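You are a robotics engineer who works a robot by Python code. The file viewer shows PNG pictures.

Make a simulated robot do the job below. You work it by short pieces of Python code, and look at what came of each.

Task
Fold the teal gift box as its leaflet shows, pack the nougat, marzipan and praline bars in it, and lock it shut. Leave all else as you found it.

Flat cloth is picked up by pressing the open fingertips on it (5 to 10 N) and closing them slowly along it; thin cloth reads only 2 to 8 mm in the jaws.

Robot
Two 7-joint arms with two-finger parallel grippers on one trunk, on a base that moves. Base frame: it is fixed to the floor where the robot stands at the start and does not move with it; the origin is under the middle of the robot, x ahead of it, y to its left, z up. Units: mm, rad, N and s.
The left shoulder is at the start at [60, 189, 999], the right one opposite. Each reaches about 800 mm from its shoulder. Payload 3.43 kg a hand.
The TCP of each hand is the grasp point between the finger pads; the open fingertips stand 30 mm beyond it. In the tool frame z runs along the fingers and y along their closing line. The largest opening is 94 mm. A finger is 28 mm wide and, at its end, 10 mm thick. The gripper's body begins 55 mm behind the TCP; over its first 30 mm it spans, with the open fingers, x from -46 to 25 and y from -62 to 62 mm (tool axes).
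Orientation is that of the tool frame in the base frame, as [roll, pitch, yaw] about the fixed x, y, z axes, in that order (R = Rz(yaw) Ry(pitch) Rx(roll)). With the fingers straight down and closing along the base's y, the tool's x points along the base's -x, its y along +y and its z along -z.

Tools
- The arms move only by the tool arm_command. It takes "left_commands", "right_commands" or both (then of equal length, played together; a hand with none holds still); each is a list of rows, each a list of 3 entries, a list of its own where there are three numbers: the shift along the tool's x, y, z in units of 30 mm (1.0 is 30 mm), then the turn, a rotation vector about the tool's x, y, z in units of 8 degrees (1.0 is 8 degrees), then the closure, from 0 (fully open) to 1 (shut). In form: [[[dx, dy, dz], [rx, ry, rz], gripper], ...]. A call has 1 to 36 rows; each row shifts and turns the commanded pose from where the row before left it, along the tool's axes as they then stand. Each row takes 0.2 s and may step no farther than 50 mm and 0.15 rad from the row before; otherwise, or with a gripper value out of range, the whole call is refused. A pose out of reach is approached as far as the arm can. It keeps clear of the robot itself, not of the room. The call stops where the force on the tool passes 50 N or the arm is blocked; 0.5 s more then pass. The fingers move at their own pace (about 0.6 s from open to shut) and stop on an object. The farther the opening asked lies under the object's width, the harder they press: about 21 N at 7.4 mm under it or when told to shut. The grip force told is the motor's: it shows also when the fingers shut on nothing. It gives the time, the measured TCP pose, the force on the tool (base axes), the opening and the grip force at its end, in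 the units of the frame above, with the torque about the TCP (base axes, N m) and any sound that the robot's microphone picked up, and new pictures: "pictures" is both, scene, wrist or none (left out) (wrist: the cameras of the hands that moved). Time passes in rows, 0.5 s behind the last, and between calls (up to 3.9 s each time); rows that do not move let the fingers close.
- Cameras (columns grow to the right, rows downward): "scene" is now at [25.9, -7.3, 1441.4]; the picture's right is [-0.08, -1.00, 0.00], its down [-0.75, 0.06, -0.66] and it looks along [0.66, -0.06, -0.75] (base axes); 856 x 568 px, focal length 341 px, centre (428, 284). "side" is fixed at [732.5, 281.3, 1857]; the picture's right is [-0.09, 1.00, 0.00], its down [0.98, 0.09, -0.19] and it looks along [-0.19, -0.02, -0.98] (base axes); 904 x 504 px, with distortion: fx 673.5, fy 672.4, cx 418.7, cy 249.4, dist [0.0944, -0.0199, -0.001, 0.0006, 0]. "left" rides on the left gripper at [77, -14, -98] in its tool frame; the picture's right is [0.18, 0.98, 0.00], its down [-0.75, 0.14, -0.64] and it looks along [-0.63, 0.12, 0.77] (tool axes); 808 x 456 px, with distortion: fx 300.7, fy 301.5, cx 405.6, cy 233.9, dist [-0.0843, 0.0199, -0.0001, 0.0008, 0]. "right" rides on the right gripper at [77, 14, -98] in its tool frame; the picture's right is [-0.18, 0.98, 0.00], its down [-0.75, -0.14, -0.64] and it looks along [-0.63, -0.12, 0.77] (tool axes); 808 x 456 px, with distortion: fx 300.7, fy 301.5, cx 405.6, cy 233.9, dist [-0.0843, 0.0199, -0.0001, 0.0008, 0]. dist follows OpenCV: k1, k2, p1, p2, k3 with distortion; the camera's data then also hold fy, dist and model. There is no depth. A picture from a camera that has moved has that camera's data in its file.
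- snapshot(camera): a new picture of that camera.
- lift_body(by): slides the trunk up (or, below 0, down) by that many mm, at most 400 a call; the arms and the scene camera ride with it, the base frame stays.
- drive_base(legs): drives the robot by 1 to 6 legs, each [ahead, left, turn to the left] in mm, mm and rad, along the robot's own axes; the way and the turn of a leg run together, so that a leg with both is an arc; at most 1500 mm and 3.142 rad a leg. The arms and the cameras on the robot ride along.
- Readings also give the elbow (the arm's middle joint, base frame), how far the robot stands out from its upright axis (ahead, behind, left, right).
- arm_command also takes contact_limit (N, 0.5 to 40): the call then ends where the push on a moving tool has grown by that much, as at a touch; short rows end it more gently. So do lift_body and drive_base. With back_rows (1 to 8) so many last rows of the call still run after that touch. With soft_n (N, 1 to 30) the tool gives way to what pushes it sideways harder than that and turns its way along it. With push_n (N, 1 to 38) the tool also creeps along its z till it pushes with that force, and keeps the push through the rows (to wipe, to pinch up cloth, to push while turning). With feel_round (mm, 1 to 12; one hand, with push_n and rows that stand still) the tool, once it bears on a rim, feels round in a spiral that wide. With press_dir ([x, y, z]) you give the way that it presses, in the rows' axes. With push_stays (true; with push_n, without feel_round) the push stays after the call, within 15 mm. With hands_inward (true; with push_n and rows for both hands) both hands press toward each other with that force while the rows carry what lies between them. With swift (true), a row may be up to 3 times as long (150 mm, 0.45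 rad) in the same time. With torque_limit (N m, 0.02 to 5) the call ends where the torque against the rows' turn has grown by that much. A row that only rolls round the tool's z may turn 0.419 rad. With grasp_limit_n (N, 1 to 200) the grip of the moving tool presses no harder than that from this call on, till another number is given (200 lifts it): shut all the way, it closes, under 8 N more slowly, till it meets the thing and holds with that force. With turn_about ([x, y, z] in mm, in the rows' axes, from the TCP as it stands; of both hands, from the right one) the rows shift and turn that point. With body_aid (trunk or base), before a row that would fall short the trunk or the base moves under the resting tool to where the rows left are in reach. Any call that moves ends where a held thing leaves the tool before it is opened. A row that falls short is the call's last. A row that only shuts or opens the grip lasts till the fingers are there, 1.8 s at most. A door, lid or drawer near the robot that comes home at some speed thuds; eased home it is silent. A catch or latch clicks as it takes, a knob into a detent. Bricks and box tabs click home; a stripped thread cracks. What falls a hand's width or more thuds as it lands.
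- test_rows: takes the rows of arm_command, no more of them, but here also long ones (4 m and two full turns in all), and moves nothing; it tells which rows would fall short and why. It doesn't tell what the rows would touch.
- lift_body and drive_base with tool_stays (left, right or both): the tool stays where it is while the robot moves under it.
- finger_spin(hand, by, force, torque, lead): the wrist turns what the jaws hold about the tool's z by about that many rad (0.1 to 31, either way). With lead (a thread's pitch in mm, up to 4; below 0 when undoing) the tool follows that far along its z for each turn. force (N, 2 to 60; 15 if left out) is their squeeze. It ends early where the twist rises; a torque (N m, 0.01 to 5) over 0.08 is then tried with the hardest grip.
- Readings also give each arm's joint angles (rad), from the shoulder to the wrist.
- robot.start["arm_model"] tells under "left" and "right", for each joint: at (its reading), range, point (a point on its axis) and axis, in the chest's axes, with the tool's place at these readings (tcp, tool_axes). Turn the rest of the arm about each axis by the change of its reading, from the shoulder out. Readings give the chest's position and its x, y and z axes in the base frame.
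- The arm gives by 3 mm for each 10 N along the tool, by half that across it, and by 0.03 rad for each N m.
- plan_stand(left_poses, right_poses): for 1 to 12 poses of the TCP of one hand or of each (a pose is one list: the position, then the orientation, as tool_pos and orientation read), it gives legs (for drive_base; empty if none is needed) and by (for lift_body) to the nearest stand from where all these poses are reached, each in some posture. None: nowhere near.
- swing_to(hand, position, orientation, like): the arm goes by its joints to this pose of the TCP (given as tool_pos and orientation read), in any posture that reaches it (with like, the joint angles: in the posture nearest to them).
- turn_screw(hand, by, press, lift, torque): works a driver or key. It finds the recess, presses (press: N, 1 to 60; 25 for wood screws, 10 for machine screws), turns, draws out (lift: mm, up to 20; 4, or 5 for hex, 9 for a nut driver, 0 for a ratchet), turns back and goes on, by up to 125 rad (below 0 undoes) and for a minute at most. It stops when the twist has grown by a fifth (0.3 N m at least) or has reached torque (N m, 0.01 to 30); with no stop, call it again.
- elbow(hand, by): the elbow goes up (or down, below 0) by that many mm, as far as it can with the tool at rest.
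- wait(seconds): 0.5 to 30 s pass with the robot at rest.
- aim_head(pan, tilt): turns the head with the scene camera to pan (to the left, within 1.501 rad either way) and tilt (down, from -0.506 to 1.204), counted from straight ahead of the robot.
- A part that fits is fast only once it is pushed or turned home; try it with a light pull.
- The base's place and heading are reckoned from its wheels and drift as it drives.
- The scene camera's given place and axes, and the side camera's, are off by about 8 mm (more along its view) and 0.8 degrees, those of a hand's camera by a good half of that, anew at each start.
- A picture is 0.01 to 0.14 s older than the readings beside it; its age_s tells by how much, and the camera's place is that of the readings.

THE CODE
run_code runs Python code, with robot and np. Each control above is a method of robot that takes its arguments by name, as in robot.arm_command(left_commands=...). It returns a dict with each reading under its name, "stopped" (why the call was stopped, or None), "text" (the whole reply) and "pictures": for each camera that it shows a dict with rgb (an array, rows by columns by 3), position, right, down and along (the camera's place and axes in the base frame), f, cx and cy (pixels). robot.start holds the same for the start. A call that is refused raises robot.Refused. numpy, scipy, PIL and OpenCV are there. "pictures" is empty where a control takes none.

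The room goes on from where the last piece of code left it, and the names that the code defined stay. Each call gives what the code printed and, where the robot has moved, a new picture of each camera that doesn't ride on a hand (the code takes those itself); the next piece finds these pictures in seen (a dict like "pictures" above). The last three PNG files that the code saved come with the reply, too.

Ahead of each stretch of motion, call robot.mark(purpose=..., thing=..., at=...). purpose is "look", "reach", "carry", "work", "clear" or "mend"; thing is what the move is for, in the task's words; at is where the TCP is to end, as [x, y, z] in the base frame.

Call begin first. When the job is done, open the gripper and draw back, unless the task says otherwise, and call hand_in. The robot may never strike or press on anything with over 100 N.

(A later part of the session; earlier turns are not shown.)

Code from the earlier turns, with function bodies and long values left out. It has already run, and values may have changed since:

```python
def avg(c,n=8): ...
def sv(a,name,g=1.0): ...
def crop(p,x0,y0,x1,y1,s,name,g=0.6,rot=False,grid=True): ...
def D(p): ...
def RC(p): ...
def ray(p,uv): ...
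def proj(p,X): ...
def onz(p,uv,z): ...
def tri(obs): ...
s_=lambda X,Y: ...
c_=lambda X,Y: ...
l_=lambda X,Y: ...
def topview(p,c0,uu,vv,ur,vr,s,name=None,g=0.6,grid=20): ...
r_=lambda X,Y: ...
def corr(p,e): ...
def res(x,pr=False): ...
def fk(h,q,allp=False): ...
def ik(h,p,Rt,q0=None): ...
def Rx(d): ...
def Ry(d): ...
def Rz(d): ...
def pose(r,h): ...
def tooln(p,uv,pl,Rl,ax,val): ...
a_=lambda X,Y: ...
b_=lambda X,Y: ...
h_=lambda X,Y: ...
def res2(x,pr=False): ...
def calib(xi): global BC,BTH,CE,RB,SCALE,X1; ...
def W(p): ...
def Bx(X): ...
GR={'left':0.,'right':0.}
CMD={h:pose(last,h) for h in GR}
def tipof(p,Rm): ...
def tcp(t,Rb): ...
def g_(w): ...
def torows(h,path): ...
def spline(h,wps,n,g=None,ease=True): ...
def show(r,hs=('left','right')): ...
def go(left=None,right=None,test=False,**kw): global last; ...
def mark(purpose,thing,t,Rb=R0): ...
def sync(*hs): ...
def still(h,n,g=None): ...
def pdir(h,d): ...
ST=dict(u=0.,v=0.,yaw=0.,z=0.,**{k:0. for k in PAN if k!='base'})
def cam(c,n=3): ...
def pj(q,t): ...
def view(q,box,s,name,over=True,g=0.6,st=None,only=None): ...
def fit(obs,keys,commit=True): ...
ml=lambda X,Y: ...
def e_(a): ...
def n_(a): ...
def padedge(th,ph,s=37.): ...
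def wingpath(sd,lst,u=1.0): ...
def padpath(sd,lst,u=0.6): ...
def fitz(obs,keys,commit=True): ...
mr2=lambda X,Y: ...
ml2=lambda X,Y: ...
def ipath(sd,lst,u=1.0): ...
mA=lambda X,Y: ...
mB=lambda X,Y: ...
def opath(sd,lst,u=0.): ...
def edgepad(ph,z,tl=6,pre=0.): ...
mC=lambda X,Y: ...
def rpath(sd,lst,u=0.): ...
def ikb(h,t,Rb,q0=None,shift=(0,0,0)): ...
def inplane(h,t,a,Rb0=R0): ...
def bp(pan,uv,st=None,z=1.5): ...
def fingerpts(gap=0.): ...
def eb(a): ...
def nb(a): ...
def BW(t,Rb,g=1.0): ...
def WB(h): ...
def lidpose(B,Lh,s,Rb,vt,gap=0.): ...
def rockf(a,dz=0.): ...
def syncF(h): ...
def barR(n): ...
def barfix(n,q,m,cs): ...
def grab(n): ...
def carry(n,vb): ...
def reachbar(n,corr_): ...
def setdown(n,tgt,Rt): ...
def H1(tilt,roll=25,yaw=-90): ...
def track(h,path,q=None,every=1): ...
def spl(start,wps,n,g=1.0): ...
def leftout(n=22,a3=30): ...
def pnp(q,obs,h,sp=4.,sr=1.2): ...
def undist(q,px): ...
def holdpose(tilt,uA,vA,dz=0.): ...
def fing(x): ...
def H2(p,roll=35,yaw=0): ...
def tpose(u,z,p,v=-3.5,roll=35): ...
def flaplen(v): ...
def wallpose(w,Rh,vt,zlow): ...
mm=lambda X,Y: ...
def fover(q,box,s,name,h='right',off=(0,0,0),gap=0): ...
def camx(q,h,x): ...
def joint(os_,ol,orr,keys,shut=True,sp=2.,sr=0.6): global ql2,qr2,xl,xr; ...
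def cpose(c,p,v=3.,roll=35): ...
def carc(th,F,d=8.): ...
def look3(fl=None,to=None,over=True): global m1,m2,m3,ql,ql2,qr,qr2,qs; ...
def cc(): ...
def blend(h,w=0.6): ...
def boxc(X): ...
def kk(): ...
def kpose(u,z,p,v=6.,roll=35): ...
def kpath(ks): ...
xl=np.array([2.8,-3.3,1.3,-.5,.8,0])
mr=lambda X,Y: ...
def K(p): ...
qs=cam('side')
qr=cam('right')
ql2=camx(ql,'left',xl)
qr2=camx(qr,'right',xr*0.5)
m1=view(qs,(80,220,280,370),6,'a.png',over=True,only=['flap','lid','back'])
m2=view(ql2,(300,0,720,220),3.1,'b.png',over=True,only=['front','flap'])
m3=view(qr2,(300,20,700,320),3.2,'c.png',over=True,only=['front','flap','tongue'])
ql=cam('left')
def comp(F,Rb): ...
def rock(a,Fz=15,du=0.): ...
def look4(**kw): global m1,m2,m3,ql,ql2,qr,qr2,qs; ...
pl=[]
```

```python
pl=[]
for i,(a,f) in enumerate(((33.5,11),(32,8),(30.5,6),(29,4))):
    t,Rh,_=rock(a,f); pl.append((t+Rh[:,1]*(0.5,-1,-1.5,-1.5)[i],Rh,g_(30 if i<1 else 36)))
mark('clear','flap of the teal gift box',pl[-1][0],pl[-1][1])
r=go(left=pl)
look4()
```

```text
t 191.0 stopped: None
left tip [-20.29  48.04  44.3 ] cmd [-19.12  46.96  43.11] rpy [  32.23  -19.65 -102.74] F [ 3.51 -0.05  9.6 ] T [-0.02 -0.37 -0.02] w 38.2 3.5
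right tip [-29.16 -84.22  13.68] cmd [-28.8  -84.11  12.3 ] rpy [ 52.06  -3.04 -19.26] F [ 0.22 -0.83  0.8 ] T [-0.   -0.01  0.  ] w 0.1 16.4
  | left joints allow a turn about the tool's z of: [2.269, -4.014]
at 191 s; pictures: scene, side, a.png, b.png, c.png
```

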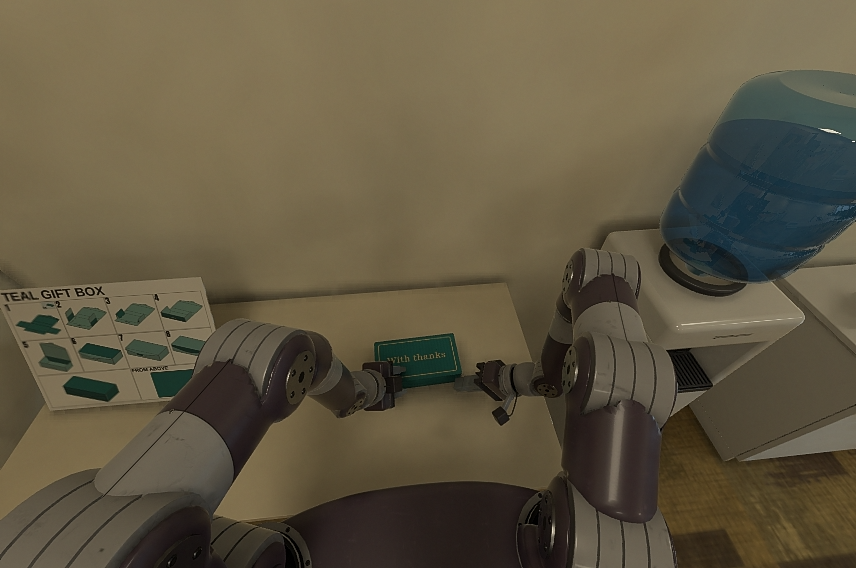

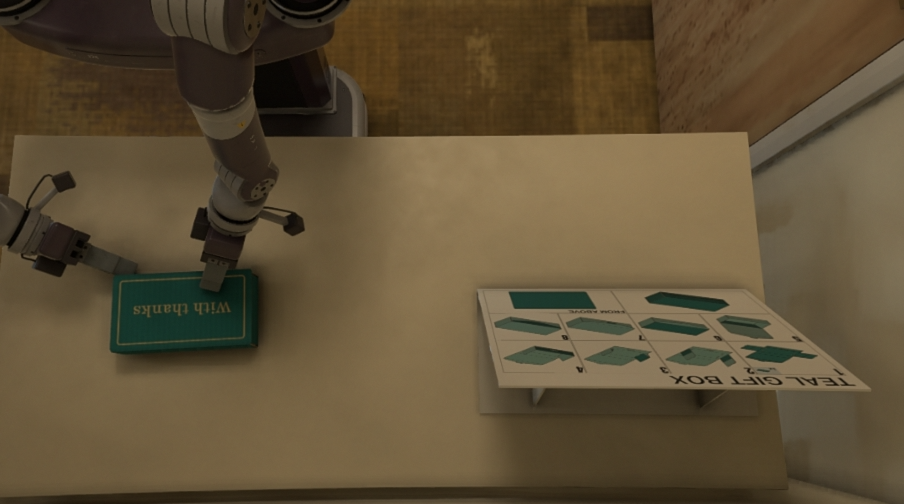

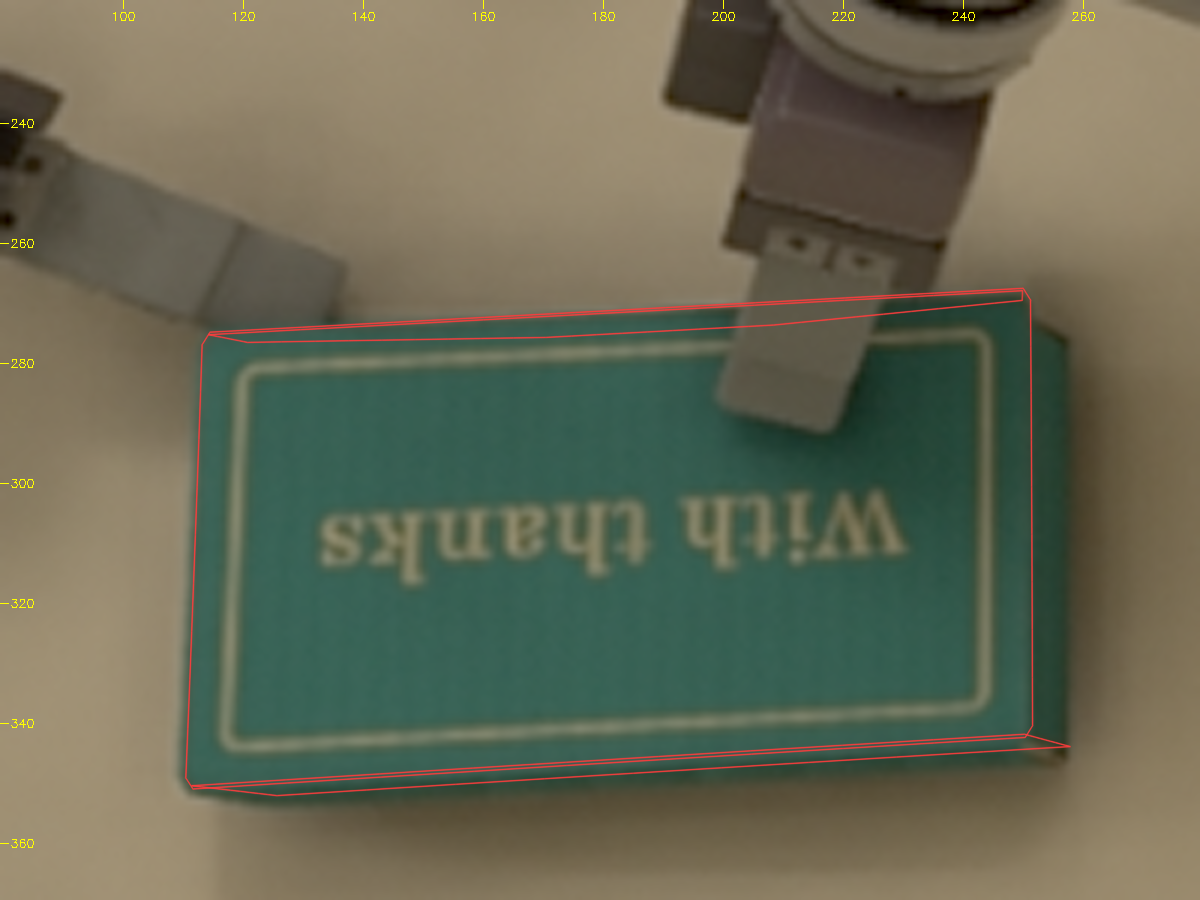

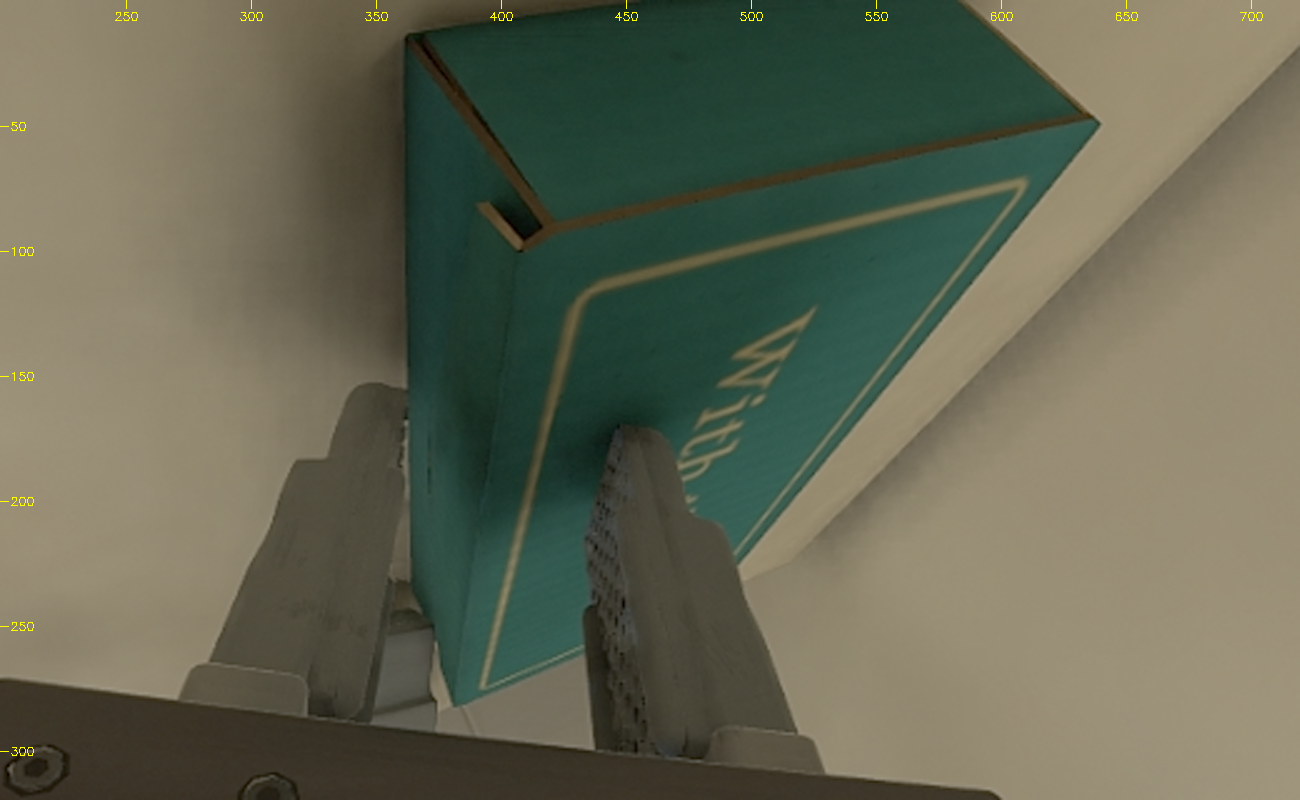

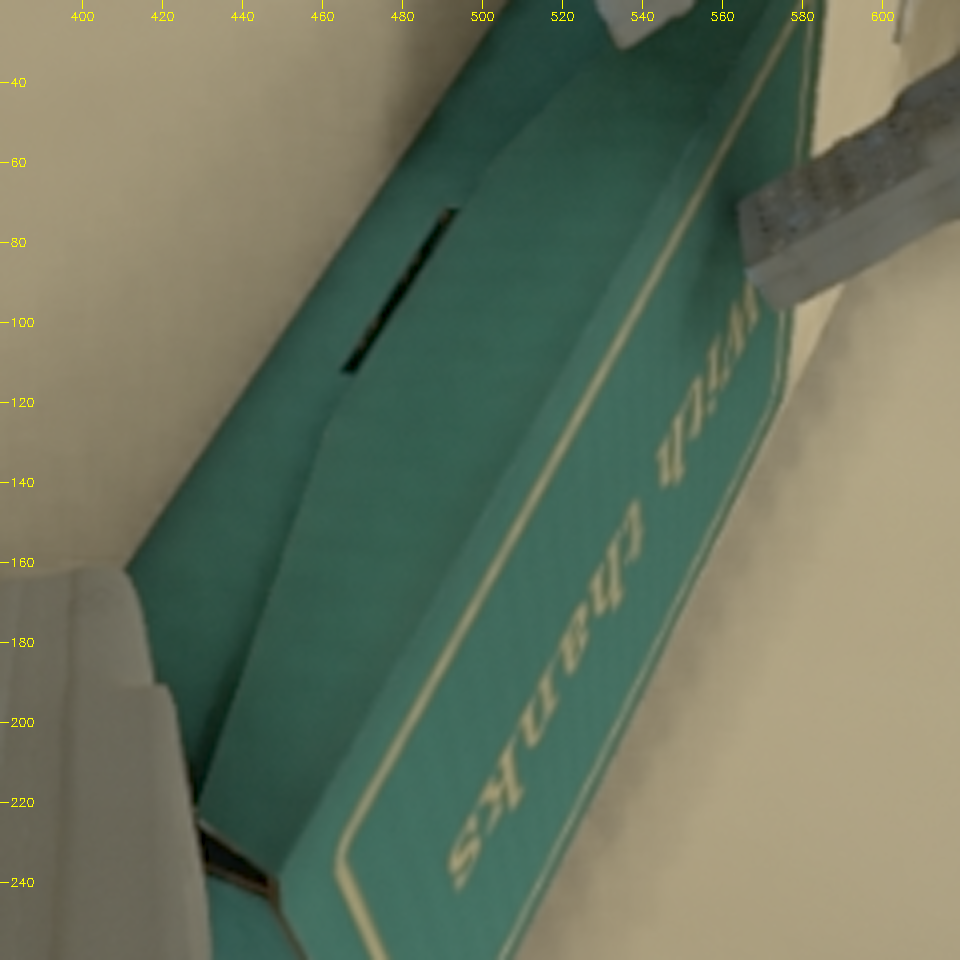

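```python
t,Rb=tipof(*CMD['left'])
pl=spline('left',[(t+[0,1,12],Rb),(t+[-6,25,50],H1(24)),((-20,150,135),H1(10,25,-80))],12,g=lambda s: GR['left'] if s<0.3 else 0.)
t,Rb=tipof(*CMD['right'])
pr=spline('right',[(t+[-10,-5,2],Rb),(t+[-18,-32,35],H2(4,47,-17)),((-35,-150,125),H2(8,30,-8))],12,g=lambda s: 1. if s<0.6 else 0.)
go(left=pl,right=pr,test=True)
mark('clear','teal gift box',pl[-1][0],pl[-1][1])
r=go(left=pl,right=pr)
qs=cam('side'); qc=cam('scene',5); ql=cam('left'); qr=cam('right')
view(qc,(0,250,520,430),2.6,'a.png',over=False)
view(ql,(200,40,720,340),2.5,'b.png',over=False)
view(qr,(250,0,770,340),2.5,'c.png',over=False)
```

```text
every row is in reach
t 193.9 stopped: None
left tip [-23.31 150.59 130.59] cmd [-20. 150. 135.] rpy [  4.67 -25.84 -83.09] F [ 0.39  0.87 -0.5 ] T [0.02 0.01 0.  ] w 93.4 0.1
right tip [ -34.07 -147.81  125.52] cmd [ -35. -150.  125.] rpy [30.11 -8.25 -7.8 ] F [-0.06  0.41 -0.4 ] T [-0.03  0.04  0.  ] w 94.1 0.1
  | left joints allow a turn about the tool's z of: [4.014, -2.618]
  | right joints allow a turn about the tool's z of: [1.396, -5.236]
at 194 s; pictures: scene, side, a.png, b.png, c.png
```

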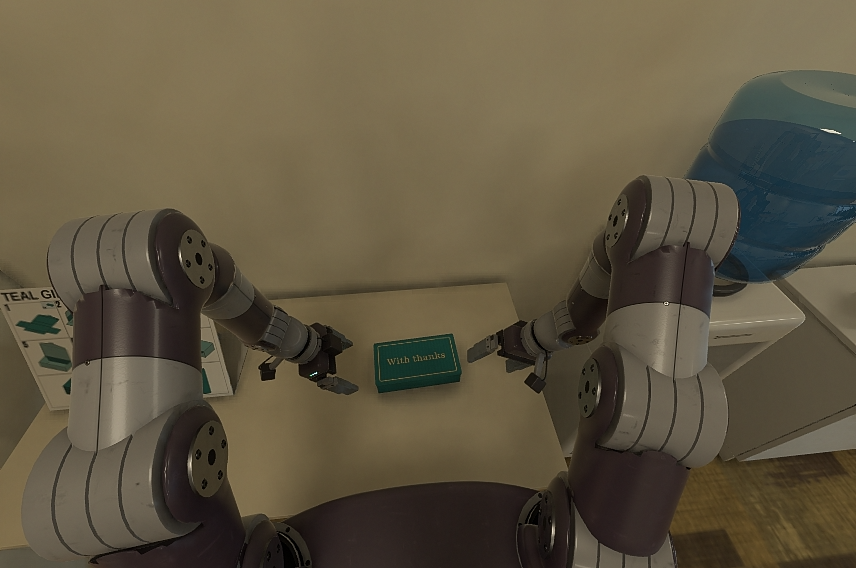

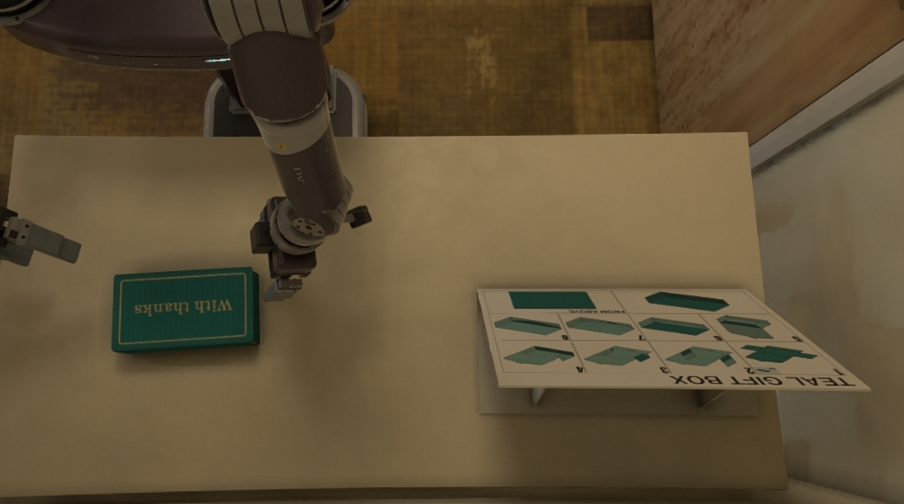

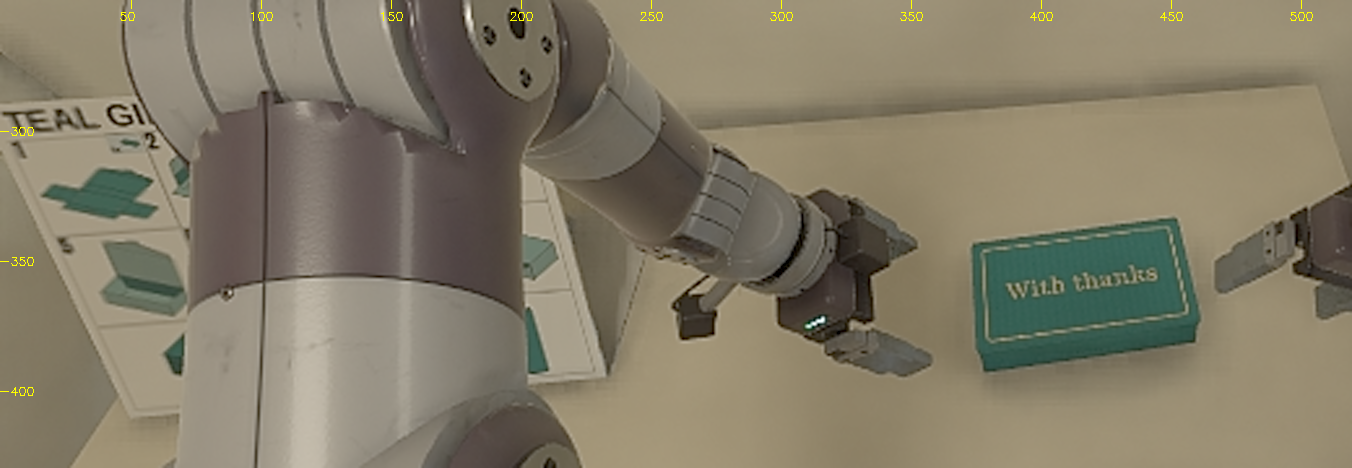

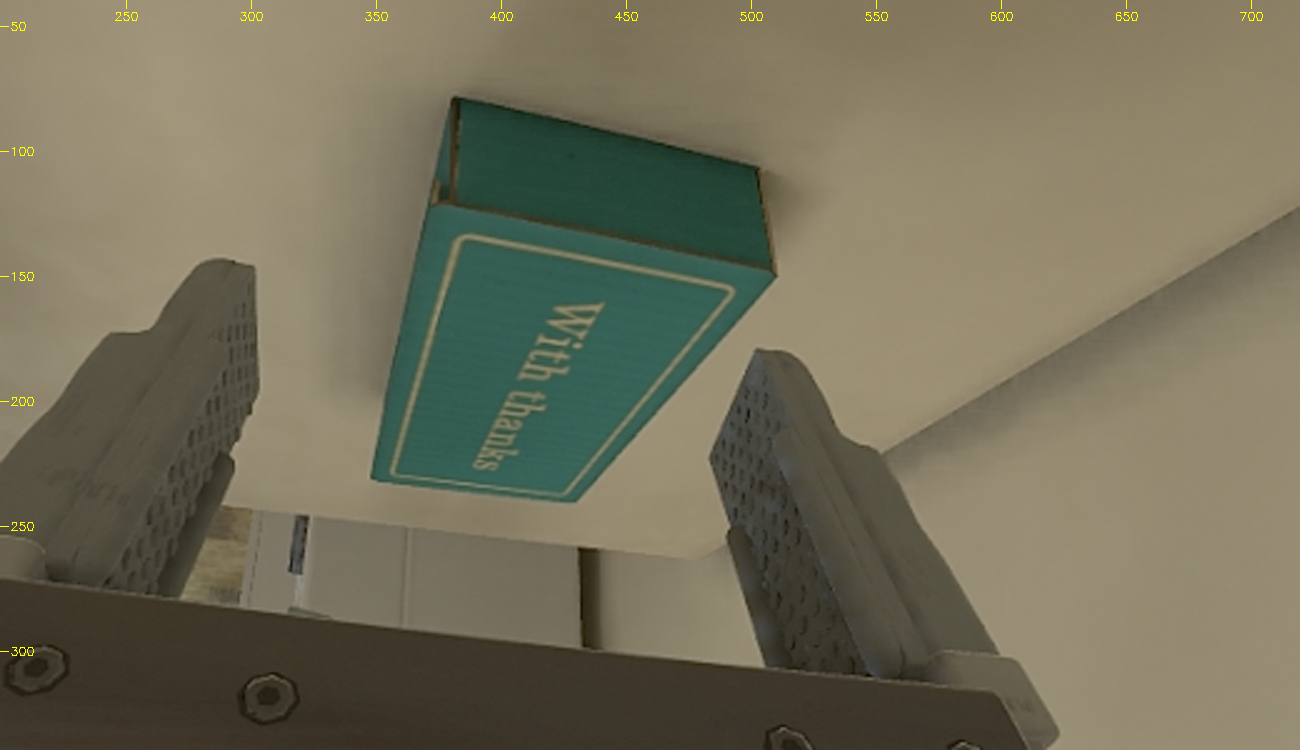

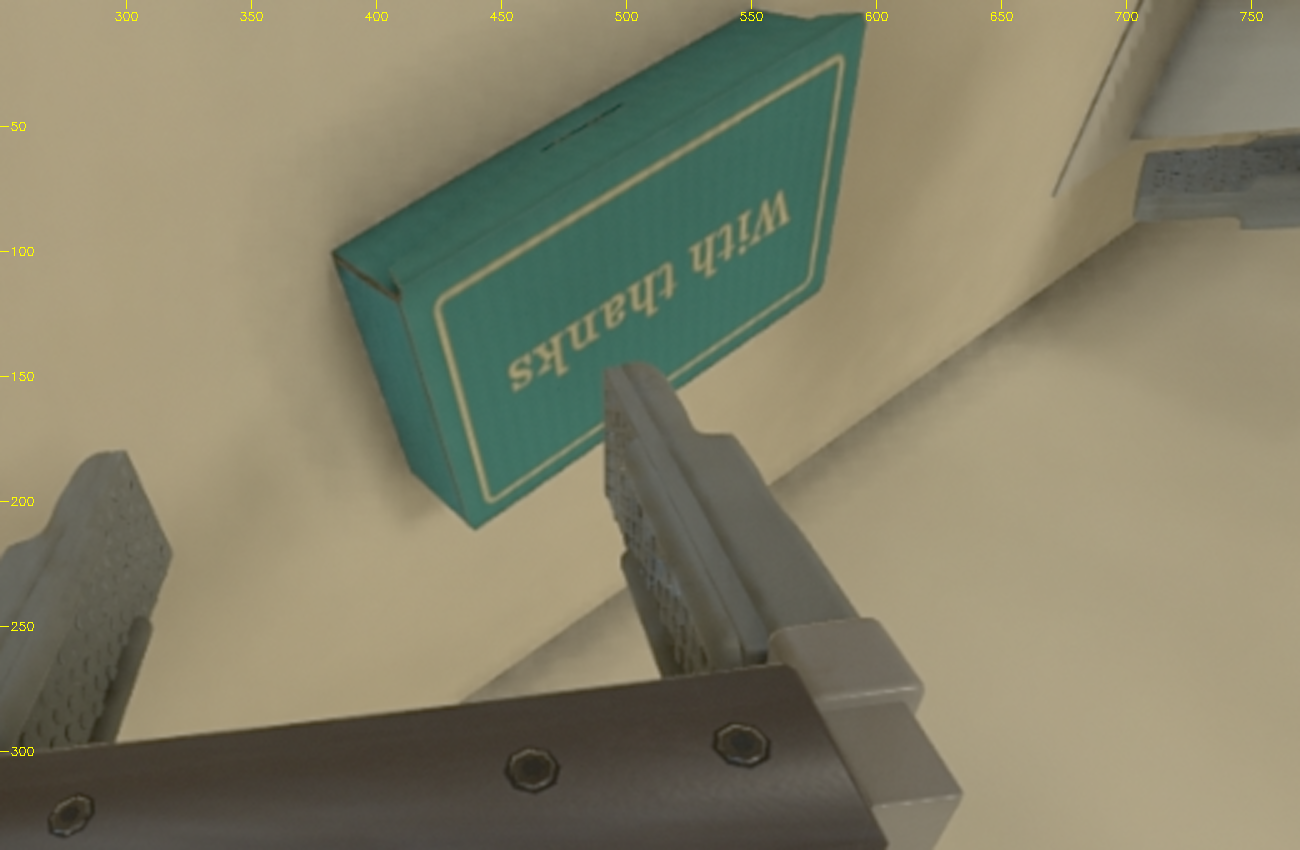

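```python
r=robot.wait(seconds=3); last=r; show(r)
q2=cam('right',6); q3=cam('left',6)
view(q2,(370,0,610,220),4.5,'c.png',over=False); view(q3,(335,65,525,250),5,'b.png',over=False)
```

```text
t 196.9 stopped: None
left tip [-23.33 150.67 130.87] cmd [-20. 150. 135.] rpy [  4.85 -25.73 -83.09] F [ 0.97 -0.4   0.5 ] T [0.02 0.04 0.02] w 93.4 0.1
right tip [ -34.07 -148.09  125.73] cmd [ -35. -150.  125.] rpy [30.17 -8.25 -7.92] F [-0.26 -0.58  1.  ] T [-0.02 -0.03 -0.02] w 94.1 0.0
  | left_mean force: [0.01, 0.06, -0.06]
  | right_mean force: [0.03, 0.0, -0.12]
at 197 s; pictures: scene, side, c.png, b.png
```

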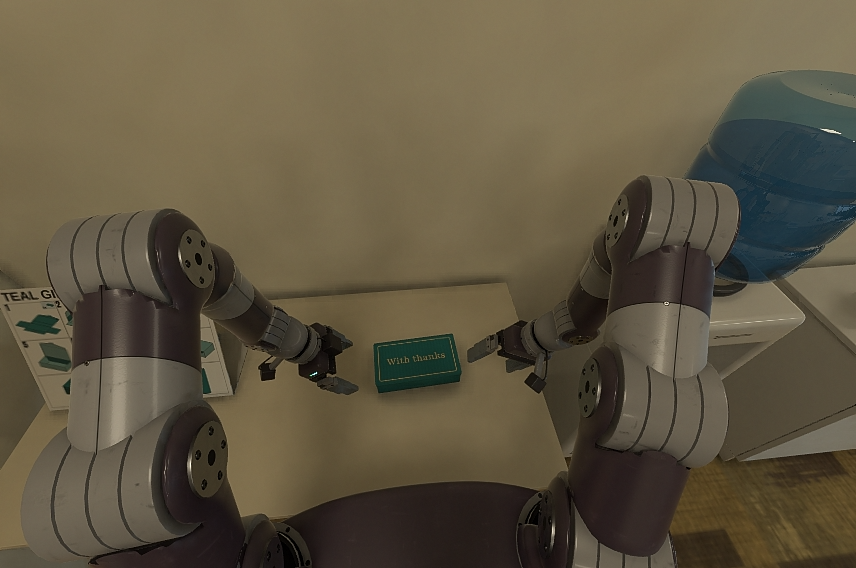

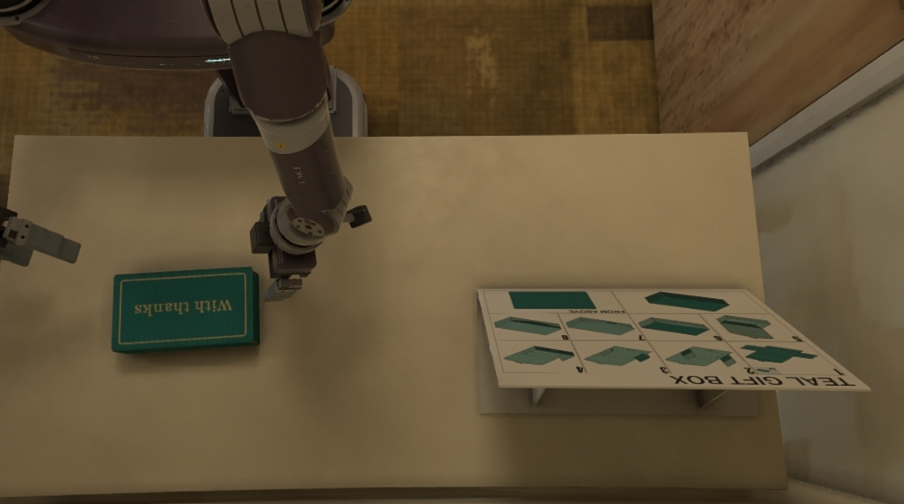

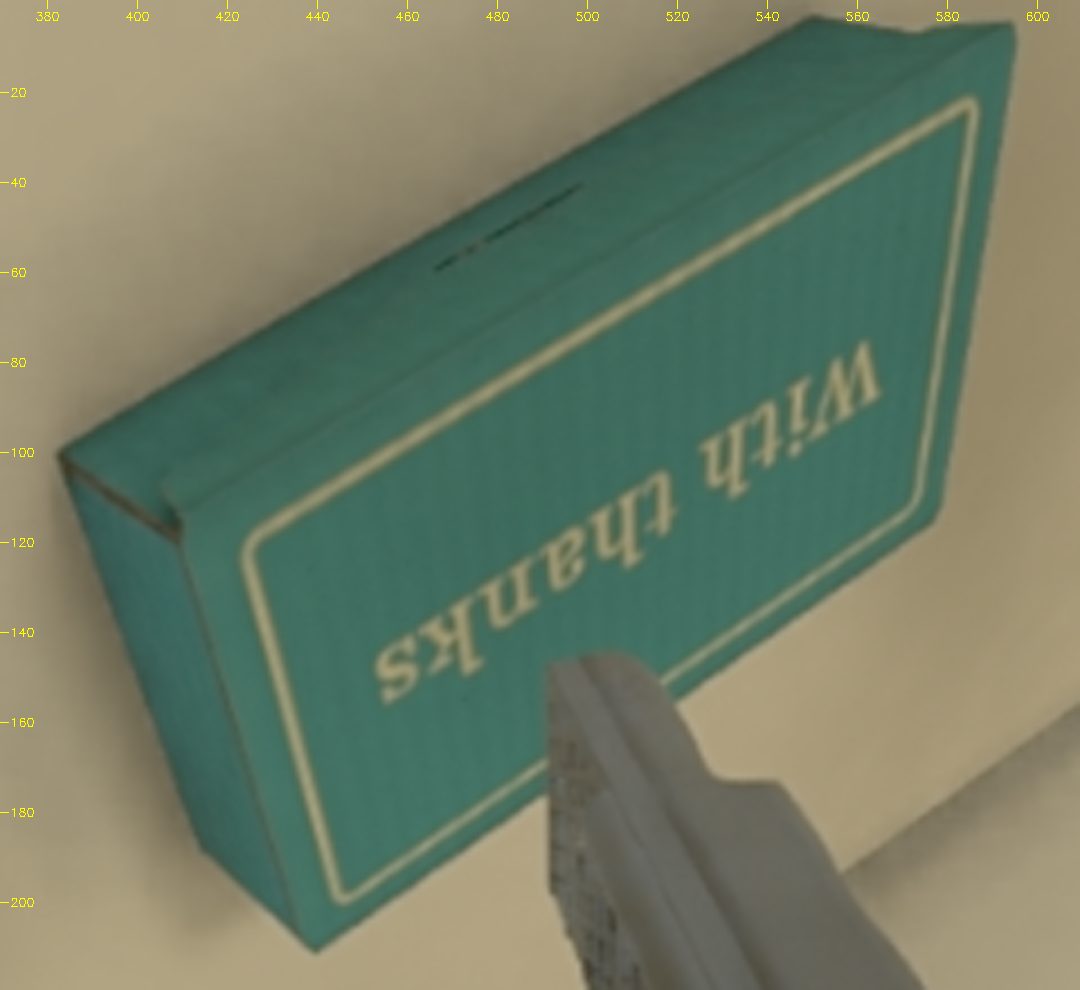

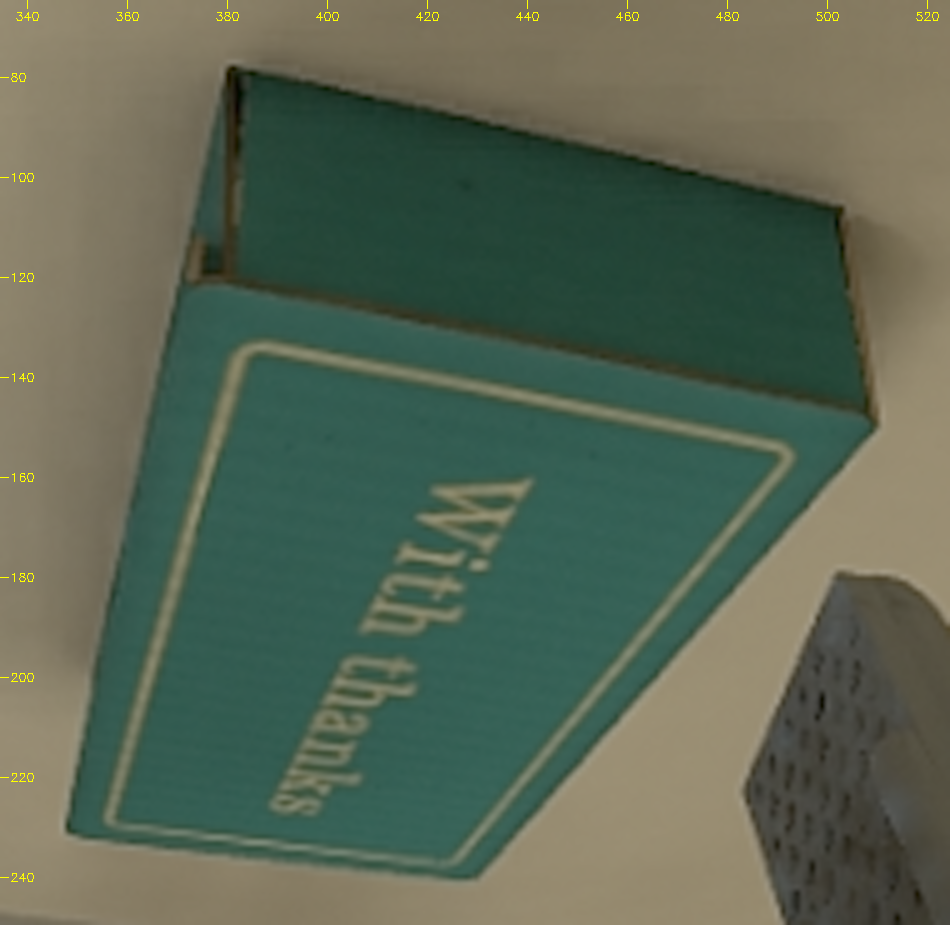

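Request:
hand_in()

```text
Handed in.
```

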